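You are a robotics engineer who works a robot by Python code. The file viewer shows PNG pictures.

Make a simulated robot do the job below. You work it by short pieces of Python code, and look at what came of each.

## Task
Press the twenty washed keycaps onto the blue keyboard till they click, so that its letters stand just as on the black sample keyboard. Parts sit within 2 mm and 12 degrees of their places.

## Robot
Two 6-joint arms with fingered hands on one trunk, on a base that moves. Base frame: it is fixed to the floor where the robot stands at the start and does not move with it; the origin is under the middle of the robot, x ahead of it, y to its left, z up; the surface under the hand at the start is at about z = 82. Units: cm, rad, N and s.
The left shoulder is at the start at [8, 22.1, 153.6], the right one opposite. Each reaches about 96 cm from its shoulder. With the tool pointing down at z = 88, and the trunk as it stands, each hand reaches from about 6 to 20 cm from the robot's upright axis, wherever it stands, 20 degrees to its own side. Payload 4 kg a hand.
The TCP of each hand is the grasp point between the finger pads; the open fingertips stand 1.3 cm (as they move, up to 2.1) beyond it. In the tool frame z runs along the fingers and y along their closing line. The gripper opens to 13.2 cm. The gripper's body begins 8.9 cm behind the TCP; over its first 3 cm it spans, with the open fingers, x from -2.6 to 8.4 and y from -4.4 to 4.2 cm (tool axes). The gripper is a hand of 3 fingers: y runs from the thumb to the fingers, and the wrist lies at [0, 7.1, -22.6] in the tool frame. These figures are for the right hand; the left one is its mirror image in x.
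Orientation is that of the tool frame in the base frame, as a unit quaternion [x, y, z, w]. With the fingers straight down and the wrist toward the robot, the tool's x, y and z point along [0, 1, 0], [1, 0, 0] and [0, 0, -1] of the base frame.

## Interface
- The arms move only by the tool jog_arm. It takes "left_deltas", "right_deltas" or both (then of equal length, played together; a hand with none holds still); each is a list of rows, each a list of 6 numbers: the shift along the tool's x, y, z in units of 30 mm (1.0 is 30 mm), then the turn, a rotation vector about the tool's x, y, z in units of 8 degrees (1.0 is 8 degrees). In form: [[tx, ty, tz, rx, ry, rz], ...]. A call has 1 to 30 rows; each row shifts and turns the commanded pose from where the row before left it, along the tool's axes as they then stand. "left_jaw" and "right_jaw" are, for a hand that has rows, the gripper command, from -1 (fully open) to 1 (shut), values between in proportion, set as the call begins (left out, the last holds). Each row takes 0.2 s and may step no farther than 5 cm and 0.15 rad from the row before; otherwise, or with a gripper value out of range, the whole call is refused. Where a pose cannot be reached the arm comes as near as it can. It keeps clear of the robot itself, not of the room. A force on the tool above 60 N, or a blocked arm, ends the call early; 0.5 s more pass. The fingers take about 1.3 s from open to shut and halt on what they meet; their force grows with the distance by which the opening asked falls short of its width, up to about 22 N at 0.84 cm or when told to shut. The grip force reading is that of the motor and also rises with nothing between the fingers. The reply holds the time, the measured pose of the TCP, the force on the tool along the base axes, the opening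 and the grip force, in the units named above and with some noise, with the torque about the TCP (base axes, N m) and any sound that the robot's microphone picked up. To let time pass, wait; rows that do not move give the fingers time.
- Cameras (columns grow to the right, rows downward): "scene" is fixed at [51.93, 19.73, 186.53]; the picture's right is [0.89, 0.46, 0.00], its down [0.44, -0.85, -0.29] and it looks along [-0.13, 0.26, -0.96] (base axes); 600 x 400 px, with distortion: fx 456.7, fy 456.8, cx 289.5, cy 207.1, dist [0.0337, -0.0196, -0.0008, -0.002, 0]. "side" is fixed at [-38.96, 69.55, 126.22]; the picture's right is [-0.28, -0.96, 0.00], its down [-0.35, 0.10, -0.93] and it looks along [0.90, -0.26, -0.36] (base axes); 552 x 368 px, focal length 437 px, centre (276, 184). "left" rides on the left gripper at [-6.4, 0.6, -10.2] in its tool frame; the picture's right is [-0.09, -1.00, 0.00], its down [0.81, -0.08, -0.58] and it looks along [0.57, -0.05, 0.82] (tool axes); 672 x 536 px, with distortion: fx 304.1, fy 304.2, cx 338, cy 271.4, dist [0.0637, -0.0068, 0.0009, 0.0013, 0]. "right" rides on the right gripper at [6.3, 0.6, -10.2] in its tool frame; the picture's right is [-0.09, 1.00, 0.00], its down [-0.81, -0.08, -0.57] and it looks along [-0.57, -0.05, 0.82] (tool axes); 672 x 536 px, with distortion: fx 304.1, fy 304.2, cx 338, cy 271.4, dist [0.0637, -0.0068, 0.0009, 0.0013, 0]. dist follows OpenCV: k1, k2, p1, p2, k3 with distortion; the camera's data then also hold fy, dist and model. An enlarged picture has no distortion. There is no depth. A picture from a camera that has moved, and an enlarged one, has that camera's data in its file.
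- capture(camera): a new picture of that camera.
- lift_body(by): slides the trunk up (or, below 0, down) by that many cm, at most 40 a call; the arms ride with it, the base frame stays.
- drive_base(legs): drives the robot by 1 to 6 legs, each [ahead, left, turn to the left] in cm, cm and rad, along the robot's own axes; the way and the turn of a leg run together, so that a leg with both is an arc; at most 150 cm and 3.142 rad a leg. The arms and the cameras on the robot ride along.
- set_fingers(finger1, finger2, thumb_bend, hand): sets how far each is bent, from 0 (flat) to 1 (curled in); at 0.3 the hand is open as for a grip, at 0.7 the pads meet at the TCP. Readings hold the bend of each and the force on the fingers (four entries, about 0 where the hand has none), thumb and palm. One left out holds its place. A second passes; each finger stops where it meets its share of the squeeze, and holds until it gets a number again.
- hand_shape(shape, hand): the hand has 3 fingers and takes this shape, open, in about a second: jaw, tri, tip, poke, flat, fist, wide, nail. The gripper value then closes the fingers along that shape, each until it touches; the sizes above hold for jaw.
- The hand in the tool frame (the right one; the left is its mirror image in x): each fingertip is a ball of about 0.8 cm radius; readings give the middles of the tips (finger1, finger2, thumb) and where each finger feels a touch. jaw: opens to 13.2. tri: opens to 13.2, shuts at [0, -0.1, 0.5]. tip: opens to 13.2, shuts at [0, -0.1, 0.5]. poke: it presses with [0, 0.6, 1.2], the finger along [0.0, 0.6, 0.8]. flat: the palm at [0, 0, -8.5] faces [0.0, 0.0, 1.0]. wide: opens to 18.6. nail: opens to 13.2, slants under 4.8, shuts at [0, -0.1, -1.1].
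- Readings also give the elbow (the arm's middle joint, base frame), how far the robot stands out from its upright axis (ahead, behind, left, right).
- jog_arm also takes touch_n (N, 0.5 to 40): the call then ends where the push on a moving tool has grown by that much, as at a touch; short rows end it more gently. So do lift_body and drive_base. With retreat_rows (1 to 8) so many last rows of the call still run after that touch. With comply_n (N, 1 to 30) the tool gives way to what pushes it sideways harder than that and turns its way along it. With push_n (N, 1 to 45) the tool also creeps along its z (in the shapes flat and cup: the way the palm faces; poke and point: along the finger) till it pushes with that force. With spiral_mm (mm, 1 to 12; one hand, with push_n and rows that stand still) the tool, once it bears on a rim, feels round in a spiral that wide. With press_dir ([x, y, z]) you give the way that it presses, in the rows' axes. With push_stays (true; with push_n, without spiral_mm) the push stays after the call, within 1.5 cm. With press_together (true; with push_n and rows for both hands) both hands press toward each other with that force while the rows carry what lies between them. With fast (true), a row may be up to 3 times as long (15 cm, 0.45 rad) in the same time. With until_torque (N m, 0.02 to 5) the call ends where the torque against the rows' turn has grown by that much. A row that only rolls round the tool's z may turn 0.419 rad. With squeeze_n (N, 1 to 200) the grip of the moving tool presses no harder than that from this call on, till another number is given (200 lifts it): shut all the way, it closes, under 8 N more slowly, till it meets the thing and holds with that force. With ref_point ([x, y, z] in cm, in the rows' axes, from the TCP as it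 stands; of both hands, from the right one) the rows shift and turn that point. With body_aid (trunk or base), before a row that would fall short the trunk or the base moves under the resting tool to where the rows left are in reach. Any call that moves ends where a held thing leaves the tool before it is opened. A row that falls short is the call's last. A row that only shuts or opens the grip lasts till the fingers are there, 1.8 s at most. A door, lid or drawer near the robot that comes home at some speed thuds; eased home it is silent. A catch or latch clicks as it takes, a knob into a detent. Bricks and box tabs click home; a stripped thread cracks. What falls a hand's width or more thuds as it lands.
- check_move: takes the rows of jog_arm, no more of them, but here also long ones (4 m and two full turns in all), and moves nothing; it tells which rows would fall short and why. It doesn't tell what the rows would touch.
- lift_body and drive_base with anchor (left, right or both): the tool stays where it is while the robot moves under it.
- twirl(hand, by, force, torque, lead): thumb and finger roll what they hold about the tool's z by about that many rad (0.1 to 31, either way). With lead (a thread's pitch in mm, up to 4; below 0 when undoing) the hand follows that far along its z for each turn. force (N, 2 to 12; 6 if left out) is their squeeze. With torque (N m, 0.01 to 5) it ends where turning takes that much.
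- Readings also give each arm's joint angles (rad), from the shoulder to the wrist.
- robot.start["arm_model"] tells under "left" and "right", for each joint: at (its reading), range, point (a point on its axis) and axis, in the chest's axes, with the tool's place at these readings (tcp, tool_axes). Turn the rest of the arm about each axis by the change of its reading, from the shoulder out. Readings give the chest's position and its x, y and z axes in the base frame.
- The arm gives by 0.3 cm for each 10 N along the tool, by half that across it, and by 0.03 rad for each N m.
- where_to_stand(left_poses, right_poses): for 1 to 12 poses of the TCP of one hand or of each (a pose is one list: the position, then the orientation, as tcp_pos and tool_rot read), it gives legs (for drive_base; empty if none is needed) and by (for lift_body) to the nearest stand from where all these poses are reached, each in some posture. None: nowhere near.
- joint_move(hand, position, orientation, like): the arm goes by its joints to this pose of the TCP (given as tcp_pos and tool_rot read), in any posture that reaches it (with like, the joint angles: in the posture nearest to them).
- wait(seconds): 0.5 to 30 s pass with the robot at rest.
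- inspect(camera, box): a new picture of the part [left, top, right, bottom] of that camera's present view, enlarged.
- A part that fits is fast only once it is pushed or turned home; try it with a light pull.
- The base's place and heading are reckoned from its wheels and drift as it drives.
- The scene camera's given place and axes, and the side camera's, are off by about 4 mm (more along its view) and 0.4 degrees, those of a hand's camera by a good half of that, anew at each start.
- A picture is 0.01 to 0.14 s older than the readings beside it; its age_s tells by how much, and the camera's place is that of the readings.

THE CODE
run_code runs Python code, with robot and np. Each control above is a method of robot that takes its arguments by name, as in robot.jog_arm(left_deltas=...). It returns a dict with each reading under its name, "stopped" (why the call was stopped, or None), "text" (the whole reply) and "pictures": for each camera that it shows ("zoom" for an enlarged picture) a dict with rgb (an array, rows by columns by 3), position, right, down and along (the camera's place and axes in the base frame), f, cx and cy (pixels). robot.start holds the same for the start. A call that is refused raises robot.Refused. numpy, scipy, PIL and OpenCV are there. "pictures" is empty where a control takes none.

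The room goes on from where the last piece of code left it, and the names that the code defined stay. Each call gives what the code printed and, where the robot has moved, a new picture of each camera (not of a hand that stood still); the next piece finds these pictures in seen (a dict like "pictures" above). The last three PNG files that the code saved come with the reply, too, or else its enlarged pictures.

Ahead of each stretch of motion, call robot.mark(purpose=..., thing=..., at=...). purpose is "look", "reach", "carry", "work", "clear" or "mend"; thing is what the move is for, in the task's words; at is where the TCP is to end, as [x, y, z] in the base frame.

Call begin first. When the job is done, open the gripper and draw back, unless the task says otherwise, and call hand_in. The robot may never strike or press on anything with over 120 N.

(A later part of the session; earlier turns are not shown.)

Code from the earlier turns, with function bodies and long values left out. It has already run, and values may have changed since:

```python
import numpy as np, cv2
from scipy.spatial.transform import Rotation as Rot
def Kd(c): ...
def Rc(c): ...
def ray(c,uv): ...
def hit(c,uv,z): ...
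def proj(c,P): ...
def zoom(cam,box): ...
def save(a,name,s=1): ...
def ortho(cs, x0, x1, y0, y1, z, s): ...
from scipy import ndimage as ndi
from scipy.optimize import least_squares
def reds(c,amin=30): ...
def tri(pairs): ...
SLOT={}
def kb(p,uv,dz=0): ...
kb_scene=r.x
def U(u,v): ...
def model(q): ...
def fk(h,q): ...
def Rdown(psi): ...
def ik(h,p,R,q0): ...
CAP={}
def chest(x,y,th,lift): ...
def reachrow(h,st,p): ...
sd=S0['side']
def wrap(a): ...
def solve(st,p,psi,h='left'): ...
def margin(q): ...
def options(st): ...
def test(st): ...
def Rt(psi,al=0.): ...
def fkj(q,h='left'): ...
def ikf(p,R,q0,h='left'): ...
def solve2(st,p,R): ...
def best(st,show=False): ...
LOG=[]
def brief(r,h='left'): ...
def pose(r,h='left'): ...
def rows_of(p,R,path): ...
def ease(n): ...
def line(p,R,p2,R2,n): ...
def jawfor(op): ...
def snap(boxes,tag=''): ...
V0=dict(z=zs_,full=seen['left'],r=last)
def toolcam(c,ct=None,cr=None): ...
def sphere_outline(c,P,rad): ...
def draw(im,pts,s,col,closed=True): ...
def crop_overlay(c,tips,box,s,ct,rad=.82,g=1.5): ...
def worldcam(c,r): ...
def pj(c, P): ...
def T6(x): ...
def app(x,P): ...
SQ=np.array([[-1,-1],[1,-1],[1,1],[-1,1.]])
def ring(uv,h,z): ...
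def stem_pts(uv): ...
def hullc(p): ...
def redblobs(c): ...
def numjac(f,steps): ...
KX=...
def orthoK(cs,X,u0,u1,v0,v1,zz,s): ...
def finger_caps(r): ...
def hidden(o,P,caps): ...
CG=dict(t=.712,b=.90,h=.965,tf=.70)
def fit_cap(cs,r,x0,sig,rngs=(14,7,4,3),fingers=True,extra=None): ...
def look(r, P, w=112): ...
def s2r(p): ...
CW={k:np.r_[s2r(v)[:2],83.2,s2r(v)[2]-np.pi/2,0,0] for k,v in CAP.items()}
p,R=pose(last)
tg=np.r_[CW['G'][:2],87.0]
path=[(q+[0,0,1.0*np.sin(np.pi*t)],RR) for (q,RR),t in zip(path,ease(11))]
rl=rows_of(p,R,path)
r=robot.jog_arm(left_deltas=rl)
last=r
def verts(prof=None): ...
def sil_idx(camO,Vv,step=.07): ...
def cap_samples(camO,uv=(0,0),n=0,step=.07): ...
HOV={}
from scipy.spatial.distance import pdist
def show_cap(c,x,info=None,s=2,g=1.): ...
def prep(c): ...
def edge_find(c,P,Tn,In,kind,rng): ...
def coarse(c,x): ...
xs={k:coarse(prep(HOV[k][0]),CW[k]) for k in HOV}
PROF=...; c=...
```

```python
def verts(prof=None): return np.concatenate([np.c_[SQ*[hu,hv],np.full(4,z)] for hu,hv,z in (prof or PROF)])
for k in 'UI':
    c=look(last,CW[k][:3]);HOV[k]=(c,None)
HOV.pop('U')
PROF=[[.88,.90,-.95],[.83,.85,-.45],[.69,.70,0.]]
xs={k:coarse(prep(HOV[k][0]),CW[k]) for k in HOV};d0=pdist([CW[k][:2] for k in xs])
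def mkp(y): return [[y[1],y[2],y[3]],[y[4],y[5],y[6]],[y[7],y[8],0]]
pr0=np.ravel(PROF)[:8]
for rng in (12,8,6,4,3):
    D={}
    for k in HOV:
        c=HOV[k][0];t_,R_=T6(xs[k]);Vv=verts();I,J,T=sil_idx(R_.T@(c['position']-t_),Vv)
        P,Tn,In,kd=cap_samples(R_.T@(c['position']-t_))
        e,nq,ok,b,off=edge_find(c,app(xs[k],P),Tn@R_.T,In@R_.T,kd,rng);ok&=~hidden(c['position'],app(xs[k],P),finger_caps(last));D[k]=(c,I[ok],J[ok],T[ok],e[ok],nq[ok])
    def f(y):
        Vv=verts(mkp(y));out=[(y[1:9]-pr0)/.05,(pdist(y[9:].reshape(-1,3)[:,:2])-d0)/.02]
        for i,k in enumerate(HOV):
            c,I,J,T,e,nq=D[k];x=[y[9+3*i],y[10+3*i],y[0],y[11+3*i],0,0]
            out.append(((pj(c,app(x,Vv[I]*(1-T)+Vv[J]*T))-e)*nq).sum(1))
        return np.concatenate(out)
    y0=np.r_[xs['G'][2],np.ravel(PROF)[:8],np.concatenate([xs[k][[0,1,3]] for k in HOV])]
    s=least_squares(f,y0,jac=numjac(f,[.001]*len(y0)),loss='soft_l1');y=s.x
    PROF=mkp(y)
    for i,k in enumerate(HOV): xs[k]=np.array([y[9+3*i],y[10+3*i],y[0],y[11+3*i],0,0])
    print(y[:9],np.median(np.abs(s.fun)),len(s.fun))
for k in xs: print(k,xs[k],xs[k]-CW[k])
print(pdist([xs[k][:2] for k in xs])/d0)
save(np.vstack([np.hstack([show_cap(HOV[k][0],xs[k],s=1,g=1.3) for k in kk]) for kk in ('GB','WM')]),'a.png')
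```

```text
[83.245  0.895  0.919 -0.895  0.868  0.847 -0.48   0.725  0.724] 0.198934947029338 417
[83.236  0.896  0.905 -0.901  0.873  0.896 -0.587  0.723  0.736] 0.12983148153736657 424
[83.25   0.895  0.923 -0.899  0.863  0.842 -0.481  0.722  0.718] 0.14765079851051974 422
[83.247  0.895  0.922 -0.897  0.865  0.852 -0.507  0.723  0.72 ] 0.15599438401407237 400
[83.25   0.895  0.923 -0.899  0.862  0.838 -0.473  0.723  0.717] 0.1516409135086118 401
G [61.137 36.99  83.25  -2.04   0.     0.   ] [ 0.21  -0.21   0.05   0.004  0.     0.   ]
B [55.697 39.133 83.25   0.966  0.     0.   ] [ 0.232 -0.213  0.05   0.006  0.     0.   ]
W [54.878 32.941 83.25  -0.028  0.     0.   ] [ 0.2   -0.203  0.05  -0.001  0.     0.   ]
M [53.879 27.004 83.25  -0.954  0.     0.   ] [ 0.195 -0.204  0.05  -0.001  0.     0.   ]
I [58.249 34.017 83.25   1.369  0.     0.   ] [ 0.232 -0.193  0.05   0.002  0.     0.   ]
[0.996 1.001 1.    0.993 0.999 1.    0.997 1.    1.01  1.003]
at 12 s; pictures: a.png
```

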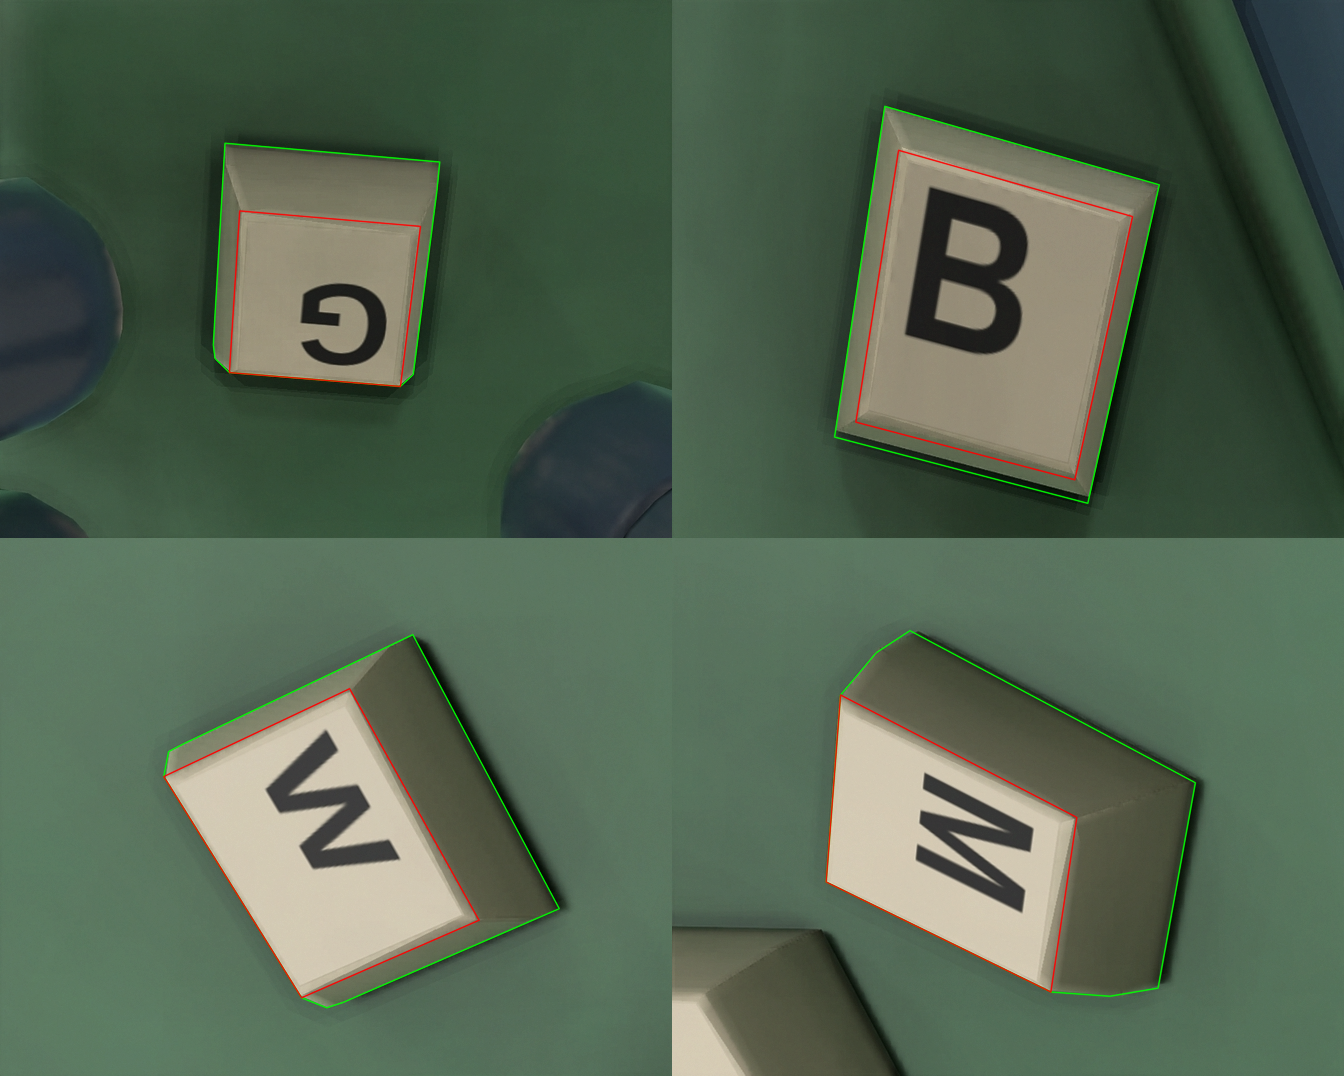

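```python
def verts(prof=None): return np.concatenate([np.c_[SQ*h,np.full(4,z)] for h,z in (prof or PROF)])
PROF=[[.895,-.95],[.85,-.48],[.705,0.]];pr0=np.ravel(PROF)[:5]
def mkp(y): return [[y[1],y[2]],[y[3],y[4]],[y[5],0]]
for k in xs: xs[k][2]=83.26
for rng in (10,10,8,6,4,3):
    D={}
    for k in HOV:
        c=HOV[k][0];t_,R_=T6(xs[k]);Vv=verts();I,J,T=sil_idx(R_.T@(c['position']-t_),Vv)
        P,Tn,In,kd=cap_samples(R_.T@(c['position']-t_))
        e,nq,ok,b,off=edge_find(c,app(xs[k],P),Tn@R_.T,In@R_.T,kd,rng);ok&=~hidden(c['position'],app(xs[k],P),finger_caps(last));D[k]=(c,I[ok],J[ok],T[ok],e[ok],nq[ok])
    def f(y):
        Vv=verts(mkp(y));out=[(y[1:6]-pr0)/.03,(pdist(y[6:].reshape(-1,3)[:,:2])-d0)/.02]
        for i,k in enumerate(HOV):
            c,I,J,T,e,nq=D[k];x=[y[6+3*i],y[7+3*i],y[0],y[8+3*i],0,0]
            out.append(((pj(c,app(x,Vv[I]*(1-T)+Vv[J]*T))-e)*nq).sum(1))
        return np.concatenate(out)
    y0=np.r_[xs['G'][2],np.ravel(PROF)[:5],np.concatenate([xs[k][[0,1,3]] for k in HOV])]
    s=least_squares(f,y0,jac=numjac(f,[.001]*len(y0)),loss='soft_l1');y=s.x
    PROF=mkp(y)
    for i,k in enumerate(HOV): xs[k]=np.array([y[6+3*i],y[7+3*i],y[0],y[8+3*i],0,0])
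    print(y[:6],np.median(np.abs(s.fun)),np.percentile(np.abs(s.fun),90),len(s.fun))
for k in xs: print(k,xs[k],xs[k]-CW[k])
save(np.vstack([np.hstack([show_cap(HOV[k][0],xs[k],s=1,g=1.3) for k in kk]) for kk in ('GB','WM')]),'a.png')
```

```text
[83.254  0.897 -0.927  0.874 -0.547  0.724] 0.32654015353373 1.2336894032729888 412
[83.271  0.906 -0.918  0.855 -0.493  0.717] 0.27107556820045176 1.0949901466717475 417
[83.258  0.899 -0.932  0.86  -0.506  0.72 ] 0.4359116070221344 1.1996208610125436 415
[83.253  0.897 -0.932  0.873 -0.549  0.723] 0.26056551947585516 1.1615995269572843 416
[83.256  0.897 -0.934  0.869 -0.535  0.721] 0.3029897251725784 1.156893618342256 417
[83.265  0.897 -0.952  0.872 -0.557  0.715] 0.22253286838807507 0.6146405034590117 409
G [61.129 36.993 83.265 -2.04   0.     0.   ] [ 0.201 -0.207  0.065  0.004  0.     0.   ]
B [55.676 39.148 83.265  0.965  0.     0.   ] [ 0.21  -0.198  0.065  0.006  0.     0.   ]
W [54.878 32.95  83.265 -0.027  0.     0.   ] [ 0.2   -0.194  0.065 -0.001  0.     0.   ]
M [53.884 27.009 83.265 -0.952  0.     0.   ] [ 0.2   -0.2    0.065  0.001  0.     0.   ]
I [58.23  34.013 83.265  1.368  0.     0.   ] [ 0.213 -0.197  0.065  0.001  0.     0.   ]
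at 12 s; pictures: a.png
```

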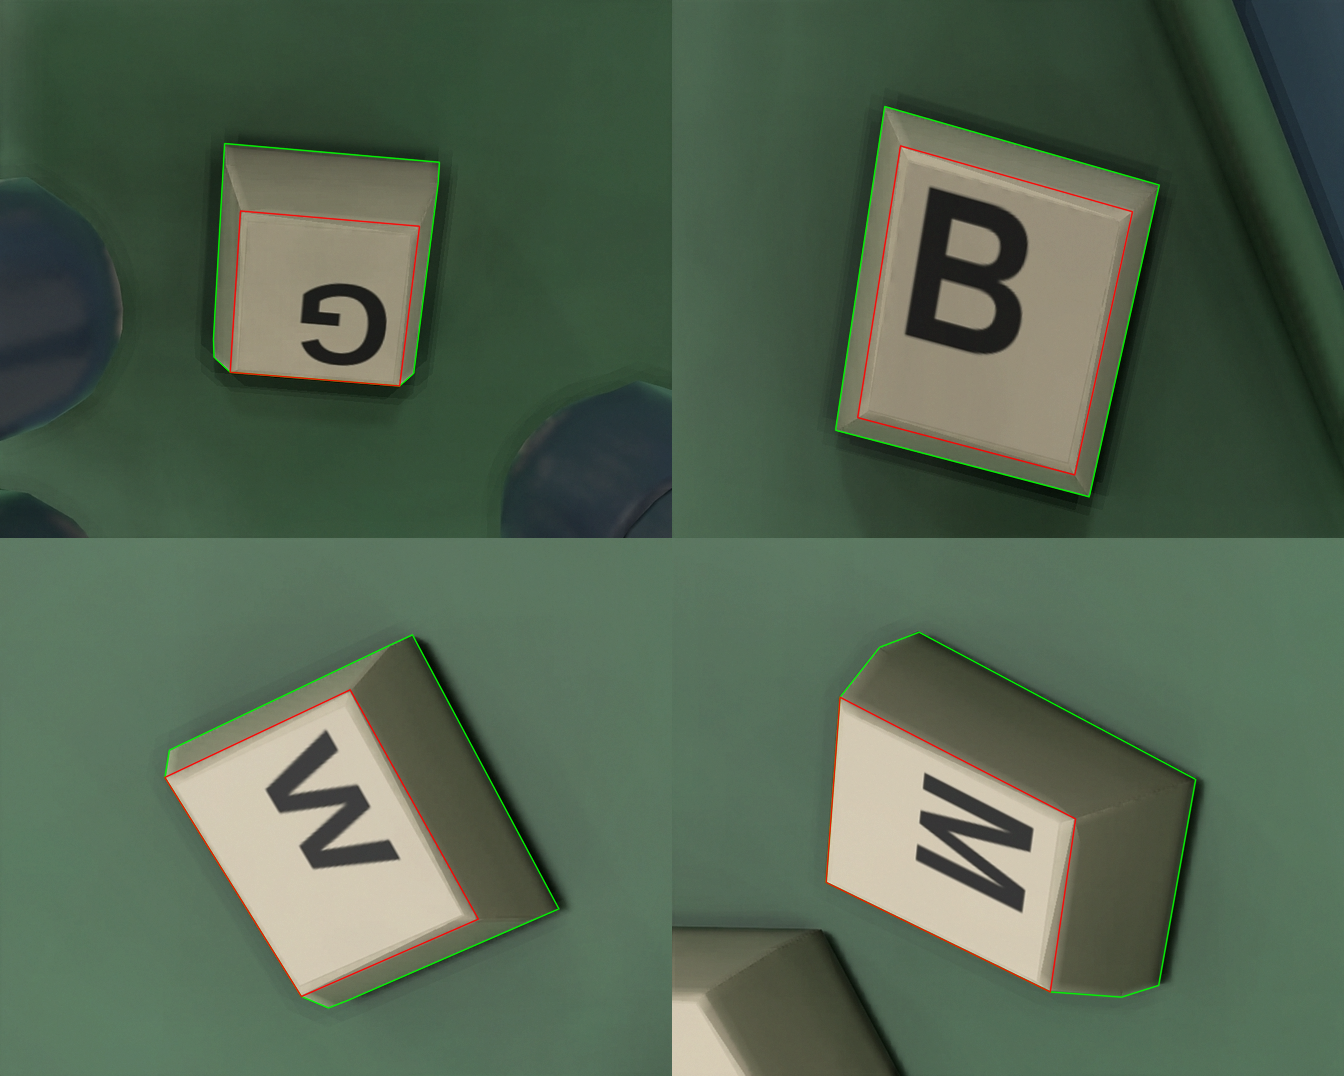

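```python
PROF=[[.897,-.952],[.872,-.557],[.715,0.]];CG['h']=.952
for k in CW: CW[k][:3]+=[.205,-.2,.065];CW[k][3]+=.001
def rel(r,x):
    # cap pose in the tool frame: top centre, and turn (deg) from the ideal grip
    p,R=pose(r);t,Rk=T6(x);return R.T@(t-p),np.degrees(Rot.from_matrix(R.T@Rk@Rdown(0)).as_rotvec())
def move(path,jaw=None,**kw):
    global last
    p,R=pose(last);rl=rows_of(p,R,path)
    if jaw is not None: kw['left_jaw']=jaw
    last=robot.jog_arm(left_deltas=rl,**kw);LOG.append({k:v for k,v in last.items() if k!='pictures'});brief(last)
    extra=[l for l in last['text'].split('\n') if not l.startswith(('left','right','clock','trunk','robot x','stands','chest','at '))]
    if extra: print('   >>',extra)
    return last
GZ=.80
p,R=pose(last);tg=xs['G'][:3]+[0,0,GZ]
robot.mark(purpose='reach',thing='keycap G',at=tg.tolist())
move(line(p,R,tg,Rdown(xs['G'][3]),5),jaw=jawfor(2.0))
print(tg,last['left_fingertips'])
c=look(last,xs['G'][:3]-[0,0,.4]);x,info=fit_cap([c],last,xs['G'],[1,1,.05,.1,.003,.003]);print(x,info['n'],info['inl'],info['med'],rel(last,x))
im=show_cap(c,x,info,g=1.3)
for t_ in last['left_fingertips']: draw(im,sphere_outline(c,pose(last)[0]+pose(last)[1]@t_,.82),2,(255,255,0))
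save(im,'a.png')
u,v=proj(sd,tg)[0];save(zoom('side',[u-30,v-25,u+30,v+15])['rgb'],'b.png',2)
```

```text
t 13.5 stop None tcp [61.17, 37.06, 84.02] F [0.1, 0.9, 0.2] open 1.91 grip 0.0
[61.129 36.993 84.065] [[-1.24, 1.81, 0.51], [1.16, 1.85, 0.46], [0.02, -1.83, 0.4]]
[61.068 36.931 83.237 -2.041  0.     0.   ] 57 57 0.04790232861174382 (array([-0.035,  0.163,  0.783]), array([-0.051, -0.221, -0.134]))
at 14 s; pictures: scene, left, side, a.png, b.png
```

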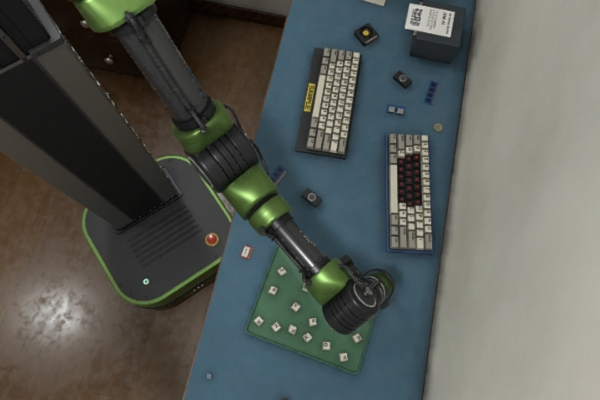

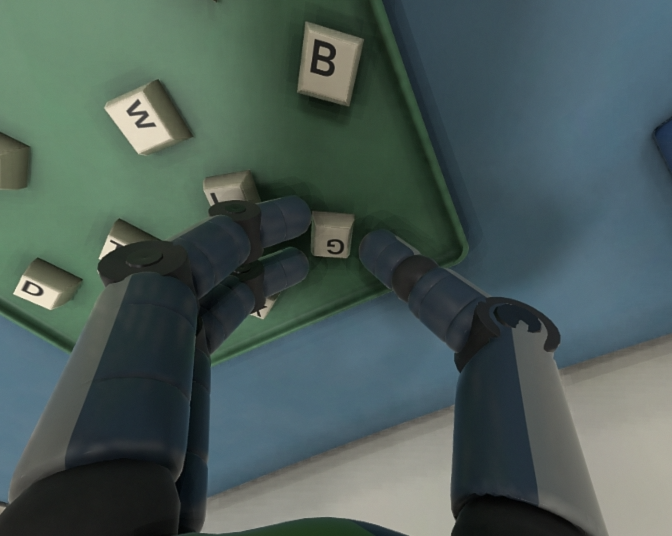

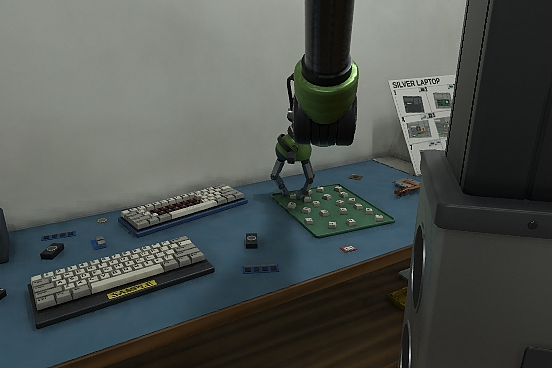

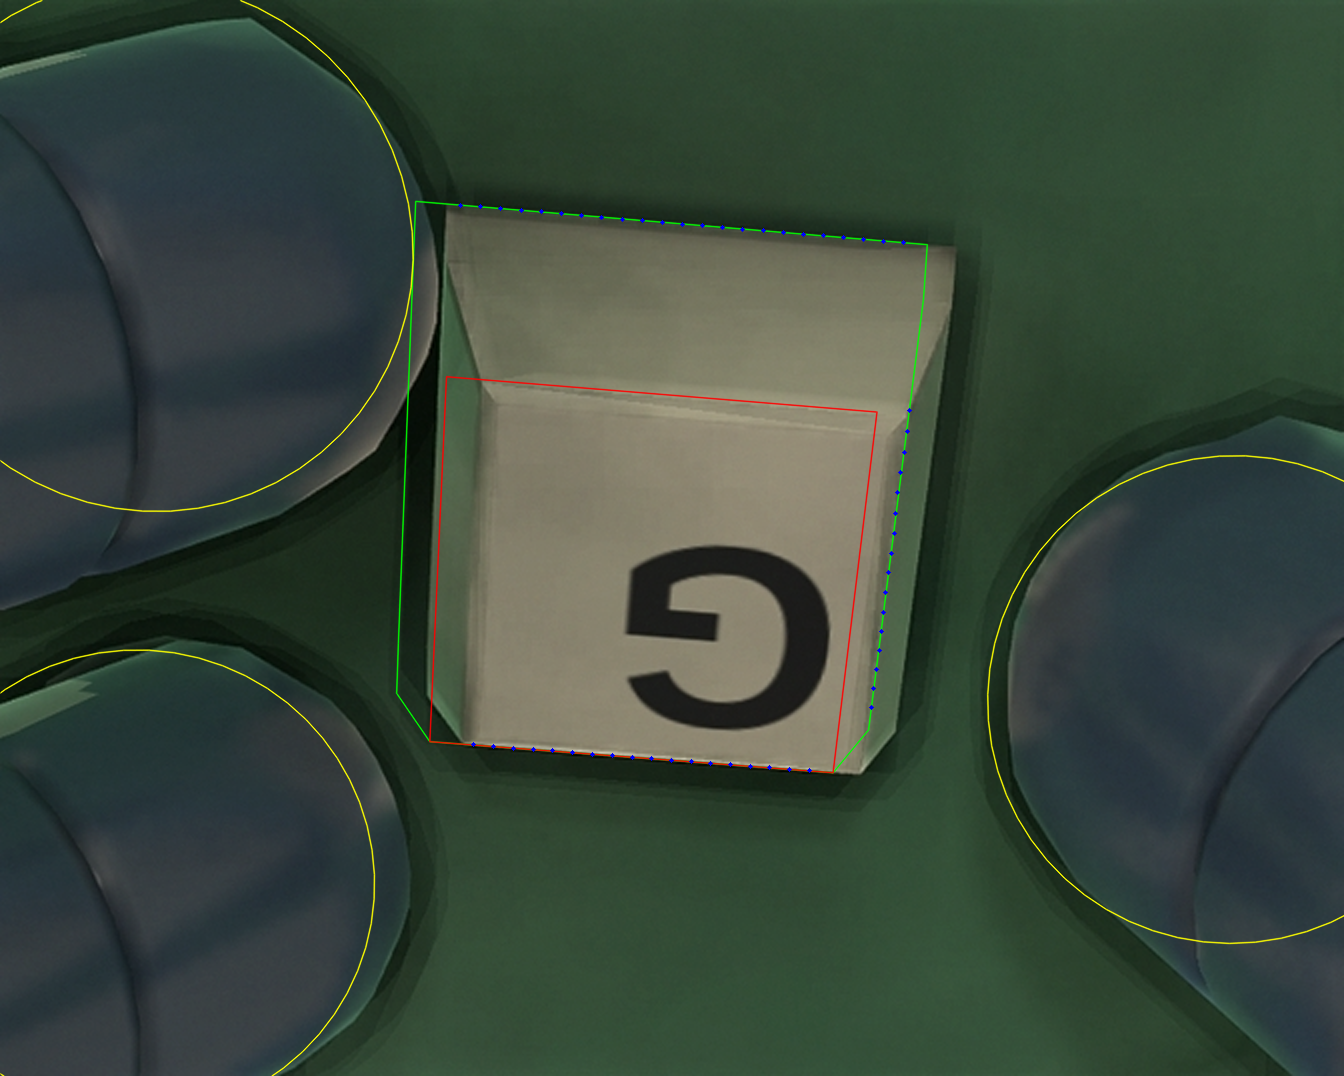

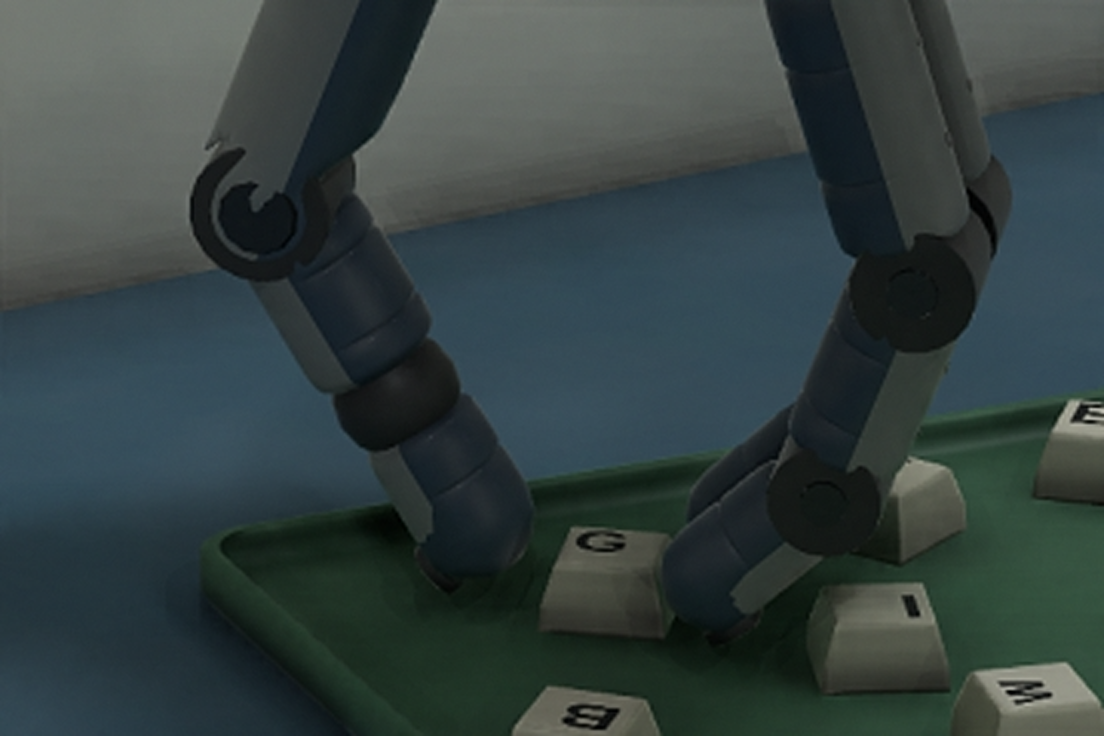

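```python
LET={}
def learn_letter(k,c,x,r):
    s=200;N=int(1.24*s)
    o=orthoK([c],x,-.62,.62,-.62,.62,0,s)[...,:2].mean(2).astype(np.float32);o=cv2.GaussianBlur(o,(0,0),1.3)
    bg=np.percentile(o,70);fg=np.percentile(o,2);m=(o<(bg+fg)/2).astype(np.uint8)
    cs,_=cv2.findContours(m,cv2.RETR_LIST,cv2.CHAIN_APPROX_NONE);gy,gx=np.gradient(o);P=[];Nn=[]
    for ct_ in cs:
        ct_=ct_[:,0]
        if len(ct_)<30: continue
        for i in range(0,len(ct_),9):
            u,v=ct_[i]
            if min(u,v)<3 or max(u,v)>N-4: continue
            a,b=ct_[i-6]-ct_[i],ct_[(i+6)%len(ct_)]-ct_[i]
            if a@b/np.linalg.norm(a)/np.linalg.norm(b)>-.9: continue
            g=np.array([gx[v,u],-gy[v,u]]);g/=np.linalg.norm(g)
            P.append([-.62+(u+.5)/s,.62-(v+.5)/s,0]);Nn.append([g[0],g[1],0])
    P=np.array(P);In=np.array(Nn);Tn=np.c_[-In[:,1],In[:,0],0*In[:,0]];t_,R_=T6(x)
    e,nq,ok,b,off=edge_find(c,app(x,P),Tn@R_.T,In@R_.T,None,3,ch='b');ok&=~hidden(c['position'],app(x,P),finger_caps(r))
    v=ray(c,e)@R_;o_=R_.T@(c['position']-t_);Pn=o_+v*(-o_[2]/v[:,2])[:,None]
    LET[k]=(Pn[ok],Tn[ok],In[ok]);return ok.sum()
def prep(c):
    a=c['rgb'].astype(np.float32);c['sm']=sm=cv2.GaussianBlur(a,(0,0),.9)
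    red=sm[...,0]>1.5*sm[...,1];R_=np.where(red,sm[...,1],sm[...,0])
    c['g']=2.5*(R_-.72*sm[...,1]);c['b']=R_;return c
def edge_find(c,P,Tn,In,kind,rng,ch='gb'):
    q=pj(c,P);tq=pj(c,P+Tn*.05)-q;tq/=np.linalg.norm(tq,axis=1,keepdims=True);nq=np.c_[-tq[:,1],tq[:,0]]
    nq*=-np.sign(((pj(c,P+In*.05)-q)*nq).sum(1))[:,None]
    H,W=c['g'].shape;s=np.arange(-rng-1,rng+1.01,.5);gs=[]
    for h in ch:
        prof=0
        for a in (-2,-1,0,1,2):
            xy=q[:,None]+nq[:,None]*s[None,:,None]+tq[:,None]*a
            prof=prof+ndi.map_coordinates(c[h],[xy[...,1],xy[...,0]],order=1,mode='nearest')/5
        gs.append(-(prof[:,2:]-prof[:,:-2]))
    g=gs[0] if len(gs)==1 else np.maximum(gs[0]*.6,gs[1])
    sm=s[1:-1]
    j=np.argmax((g*np.exp(-.5*(sm/rng)**2))[:,1:-1],1)+1;i=np.arange(len(P));a,b,cc=g[i,j-1],g[i,j],g[i,j+1]
    off=sm[j]+.5*np.clip(.5*(a-cc)/np.minimum(a-2*b+cc,-1e-6),-1,1)
    e=q+nq*off[:,None];ins=e-nq*3
    col=np.array([ndi.map_coordinates(c['sm'][...,k],[ins[:,1],ins[:,0]],order=1,mode='nearest') for k in range(3)]).T
    ok=(b>2.5)&(j>1)&(j<g.shape[1]-2)&(q[:,0]>rng+3)&(q[:,1]>rng+3)&(q[:,0]<W-rng-4)&(q[:,1]<H-rng-4)&(col[:,0]>col[:,2]*1.03)&(col[:,0]>.79*col[:,1])&(col[:,0]<1.45*col[:,1])&(col[:,0]>25)
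    return e,nq,ok,b,off
def letter_shift(c,x,k,R_=45):
    # shift the guess in the picture to where the letter's outline lies
    P,Tn,In=LET[k];t_,Rk=T6(x);Pw=app(x,P);a=pj(c,Pw+In@Rk.T*.025);b=pj(c,Pw-In@Rk.T*.025)
    d=np.stack(np.meshgrid(np.arange(-R_,R_+1),np.arange(-R_,R_+1)),-1).reshape(-1,2);H,W=c['b'].shape
    def val(q):
        xy=np.round(q[None]+d[:,None]).astype(int);return np.log(c['b'][np.clip(xy[...,1],0,H-1),np.clip(xy[...,0],0,W-1)]+10)
    sc_=np.clip(val(a)-val(b),-.7,.7).mean(1);j=np.argmax(sc_)
    x=np.array(x,float);x[:2]=hit(c,pj(c,x[:3])+d[j],x[2])[0,:2];return x,sc_[j]
def fit_cap(cs,r,x0,sig,k=None,rngs=(8,5,4,3),xi=None,extra=None):
    x=np.array(x0 if xi is None else xi,float);x0=np.array(x0,float);sig=np.array(sig,float);fc=finger_caps(r);ls=None
    if k in LET: x,ls=letter_shift(cs[0],x,k)
    for rng in rngs:
        t_,R_=T6(x);D=[]
        for c in cs:
            sets=[(cap_samples(R_.T@(c['position']-t_)),'gb')]
            if k in LET: sets.append(((*LET[k],np.full(len(LET[k][0]),9)),'b'))
            for (P,Tn,In,kd),ch in sets:
                Pw=app(x,P);e,nq,ok,b,off=edge_find(c,Pw,Tn@R_.T,In@R_.T,kd,rng,ch);ok&=~hidden(c['position'],Pw,fc)
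                if extra is not None: ok&=extra(c,Pw,kd)
                D.append((c,P[ok],e[ok],nq[ok],np.minimum(b[ok],10)/10,kd[ok]))
        def f(x): return np.r_[np.concatenate([((pj(c,app(x,P))-e)*nq).sum(1)*np.sqrt(w) for c,P,e,nq,w,kd in D]),(x-x0)/sig*1.0]
        def loss(z):
            rho=np.array([np.log1p(z),1/(1+z),-1/(1+z)**2]);rho[0,-6:]=z[-6:];rho[1,-6:]=1;rho[2,-6:]=0;return rho
        s=least_squares(f,x,jac=numjac(f,[.002]*3+[.001]*3),loss=loss,f_scale=2.5 if rng>5 else .8,max_nfev=25);x=s.x
    rs=s.fun[:-6]
    return x,dict(n=len(rs),inl=int((np.abs(rs)<1).sum()),med=float(np.median(np.abs(rs))) if len(rs) else 9,D=D,ls=ls)
rh=LOG[0] if False else None
hover_r={'left_tcp_pos':[60.97,36.9,86.92],'left_tool_rot':list(Rot.from_matrix(Rdown(xs['G'][3])).as_quat()),'left_fingertips':[[-1.25,2.1,.54],[1.27,2.04,.51],[.05,-2.21,.38]]}
print(learn_letter('G',prep(HOV['G'][0]),xs['G'],hover_r))
x,info=fit_cap([prep(c)],last,xs['G'],[1,1,.1,.1,.003,.003],'G');print('before',x,info['n'],info['inl'],info['med'],rel(last,x))
xg=x
last=robot.jog_arm(left_deltas=[[0]*6],left_jaw=1.0,squeeze_n=5);print(last['text'])
c=look(last,xg[:3]-[0,0,.4]);x,info=fit_cap([c],last,xg,[1,1,.1,.1,.05,.05],'G');print('after',x,info['n'],info['inl'],info['med'],rel(last,x))
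save(show_cap(c,x,info,g=1.3),'a.png')
u,v=proj(sd,tg)[0];save(zoom('side',[u-30,v-25,u+30,v+15])['rgb'],'b.png',2)
```

```text
79
before [61.121 37.019 83.229 -2.039  0.001 -0.003] 144 144 0.1702055593822385 (array([-0.028,  0.059,  0.791]), array([ 0.01 , -0.397, -0.219]))
clock: 14.7
left_tcp_pos: [61.14, 37.07, 84.04]
left_tool_rot: [0.972, -0.234, 0.002, 0.0]
left_contact_force: [0.4, 0.3, -0.1]
left_mean force: [0.08, 0.03, 0.41]
left_torque: [0.05, 0.0, -0.03]
left_opening: 0.81
left_grasp_force: 5.3
left_shape: tip
left_bend: [0.68, 0.68, 0.67]
left_finger forces: [2.1, 1.9, 0.0, 0.0, 4.0, 0.0]
left_fingertips: [[-1.24, 1.09, 0.48], [1.14, 1.1, 0.54], [0.04, -1.21, 0.36]]
left_touch: [[-0.69, 0.73, 0.79], [0.72, 0.8, 0.75], [-0.01, -0.63, 0.74]]
left_joint angles: [0.12, 0.447, 0.0, 1.087, -0.698, -1.473, -1.621]
left_elbow: [25.44, 43.56, 112.06]
right_tcp_pos: [39.66, -16.52, 93.32]
right_tool_rot: [0.958, 0.288, -0.001, -0.002]
right_contact_force: [-1.3, -0.9, 0.1]
right_mean force: [0.01, -0.13, 0.17]
right_torque: [-0.01, 0.0, 0.04]
right_opening: 13.2
right_grasp_force: 0.1
right_shape: jaw
right_bend: [0.3, 0.3, 0.3]
right_finger forces: [0.0, 0.0, 0.1, 0.0, 0.1, 0.0]
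right_fingertips: [[1.26, 7.35, 0.49], [-1.2, 7.42, 0.55], [0.0, -7.55, 0.35]]
right_joint angles: [0.047, 0.977, 0.0, 0.401, 0.314, -2.009, 0.49]
right_elbow: [14.89, -5.38, 126.24]
left joints allow a turn about the tool's z of: [1.222, -1.396]
trunk travel left (down, up): [-69.4, 14.6]
robot x, y, heading: [-9.98, 34.58, -0.488]
stands out: [80.2, 29.0, 41.5, 30.4]
chest position: [-9.72, 34.59, 144.03]
chest axes: [[0.8817, -0.4718, -0.0037], [0.4718, 0.8817, -0.0002], [0.0034, -0.0015, 1.0]]
after [61.185 37.096 83.223 -2.057  0.    -0.006] 73 73 0.1202835814640808 (array([ 0.025, -0.043,  0.817]), array([-0.026, -0.574,  0.791]))
at 15 s; pictures: scene, left, side, a.png, b.png
```

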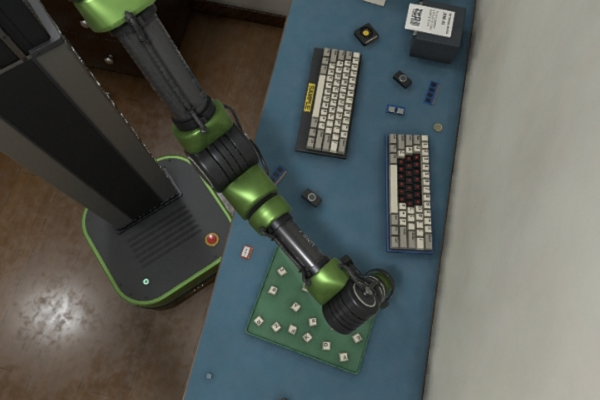

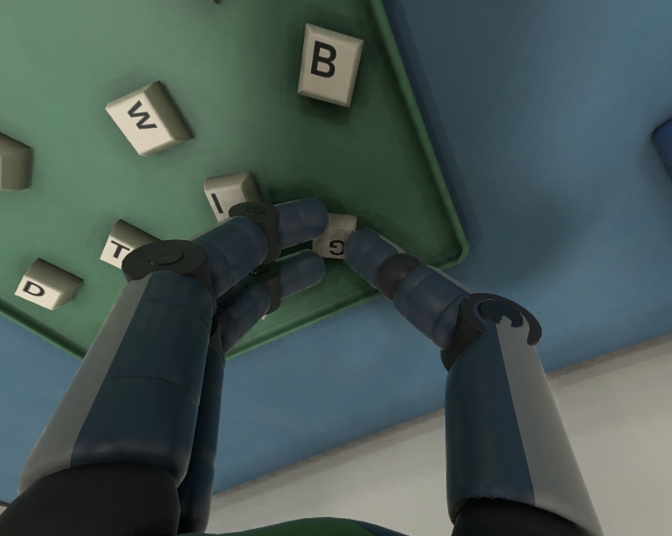

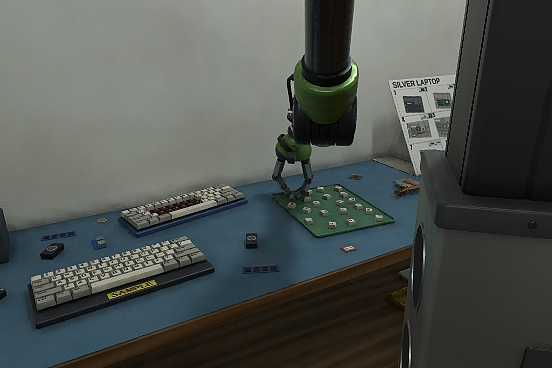

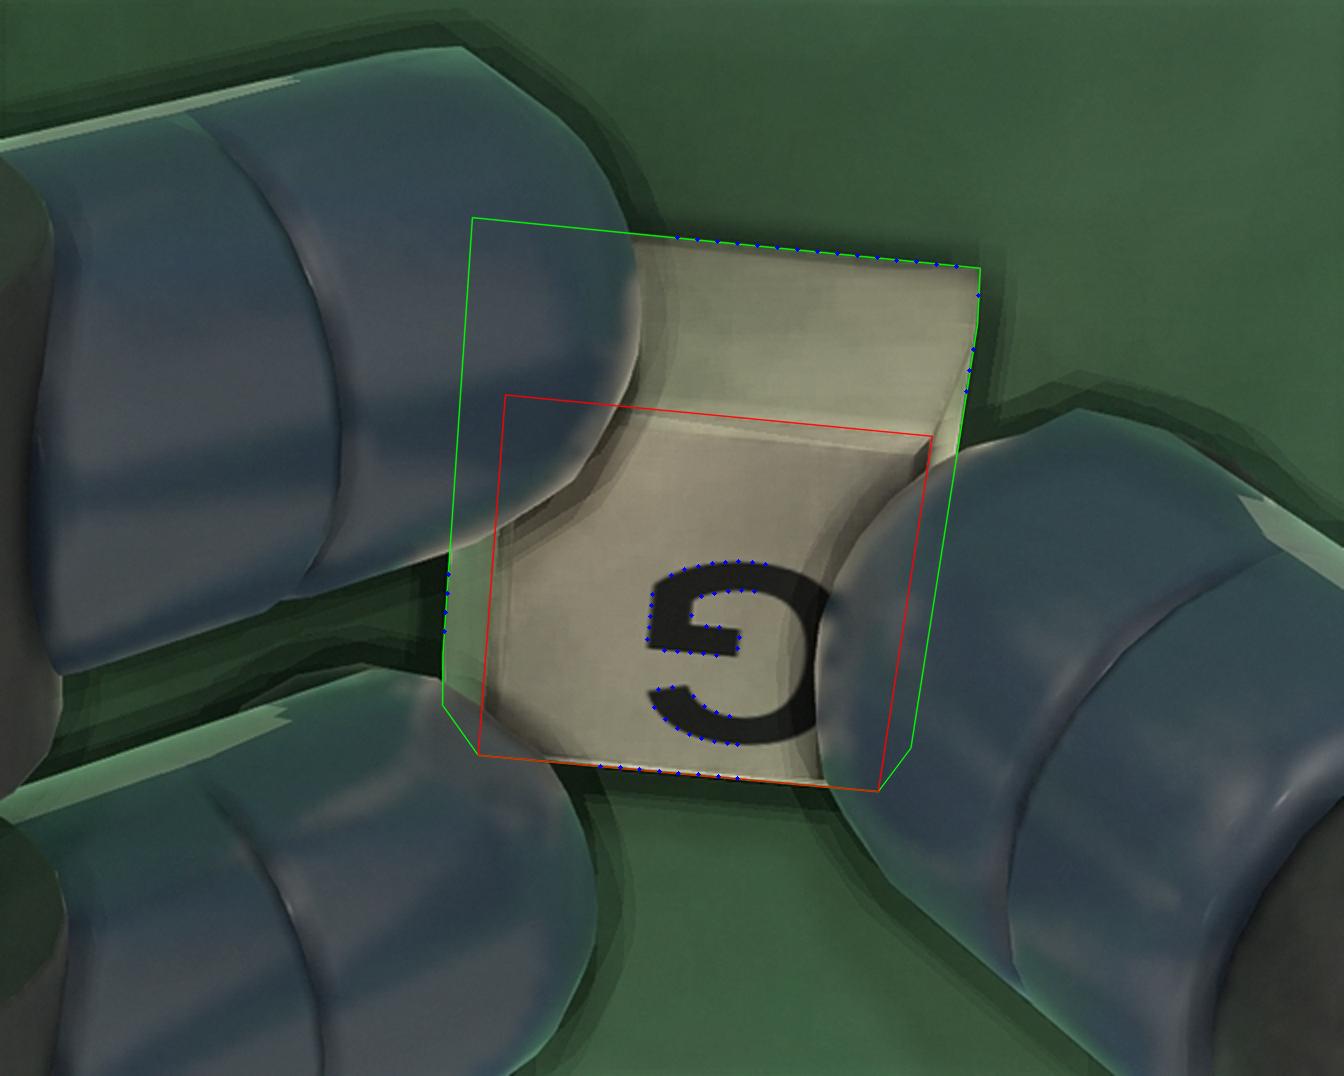

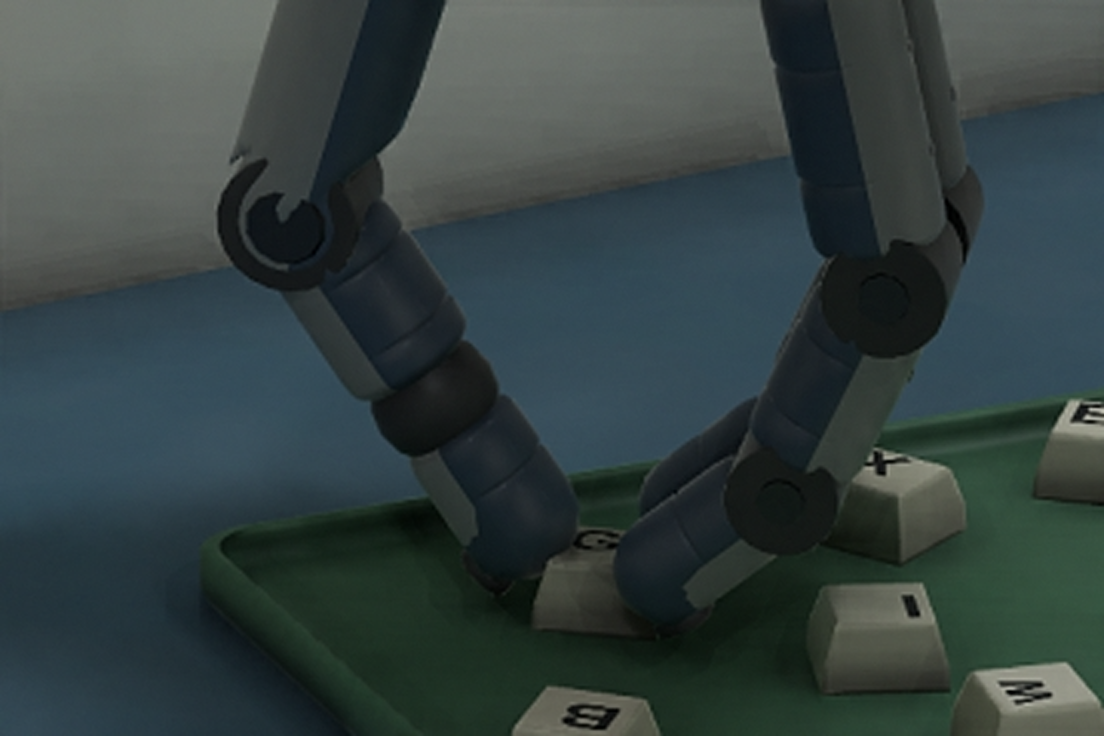

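```python
def held_of(r,x):
    p,R=pose(r);t,Rk=T6(x);return R.T@(t-p),R.T@Rk
def x_of(r,H):
    p,R=pose(r);return np.r_[p+R@H[0],Rot.from_matrix(R@H[1]).as_euler('ZYX')]
H=held_of(last,x);p,R=pose(last)
robot.mark(purpose='carry',thing='keycap G',at=(app(KX,[*SLOT['G'],0])[0]+[0,0,1.2]).tolist())
move([(p+[0,0,dz],R) for dz in (.5,1.4,2.6)])
print(last['left_fingertips'],last.get('left_touch'),last['left_finger forces'])
x0=x_of(last,H);c=look(last,x0[:3]-[0,0,.4]);x,info=fit_cap([c],last,x0,[1,1,.1,.1,.05,.05],'G');print(info['n'],info['inl'],info['med'],rel(last,x))
save(show_cap(c,x,info,g=1.3),'a.png')
u,v=proj(sd,x[:3])[0];save(zoom('side',[u-30,v-25,u+30,v+15])['rgb'],'b.png',2)
```

```text
t 16.6 stop None tcp [61.29, 37.16, 86.63] F [-0.4, 0.3, -0.1] open 0.68 grip 5.1
[[-1.24, 1.09, 0.48], [1.14, 1.1, 0.54], [0.04, -1.21, 0.36]] [[-0.7, 0.67, 0.79], [0.69, 0.78, 0.81], [0.04, -0.62, 0.81]] [2.1, 1.8, 0.0, 0.0, 3.6, 0.0]
72 72 0.10784350336783019 (array([ 0.023, -0.041,  0.844]), array([ 0.583, -1.616,  1.103]))
at 17 s; pictures: scene, left, side, a.png, b.png
```

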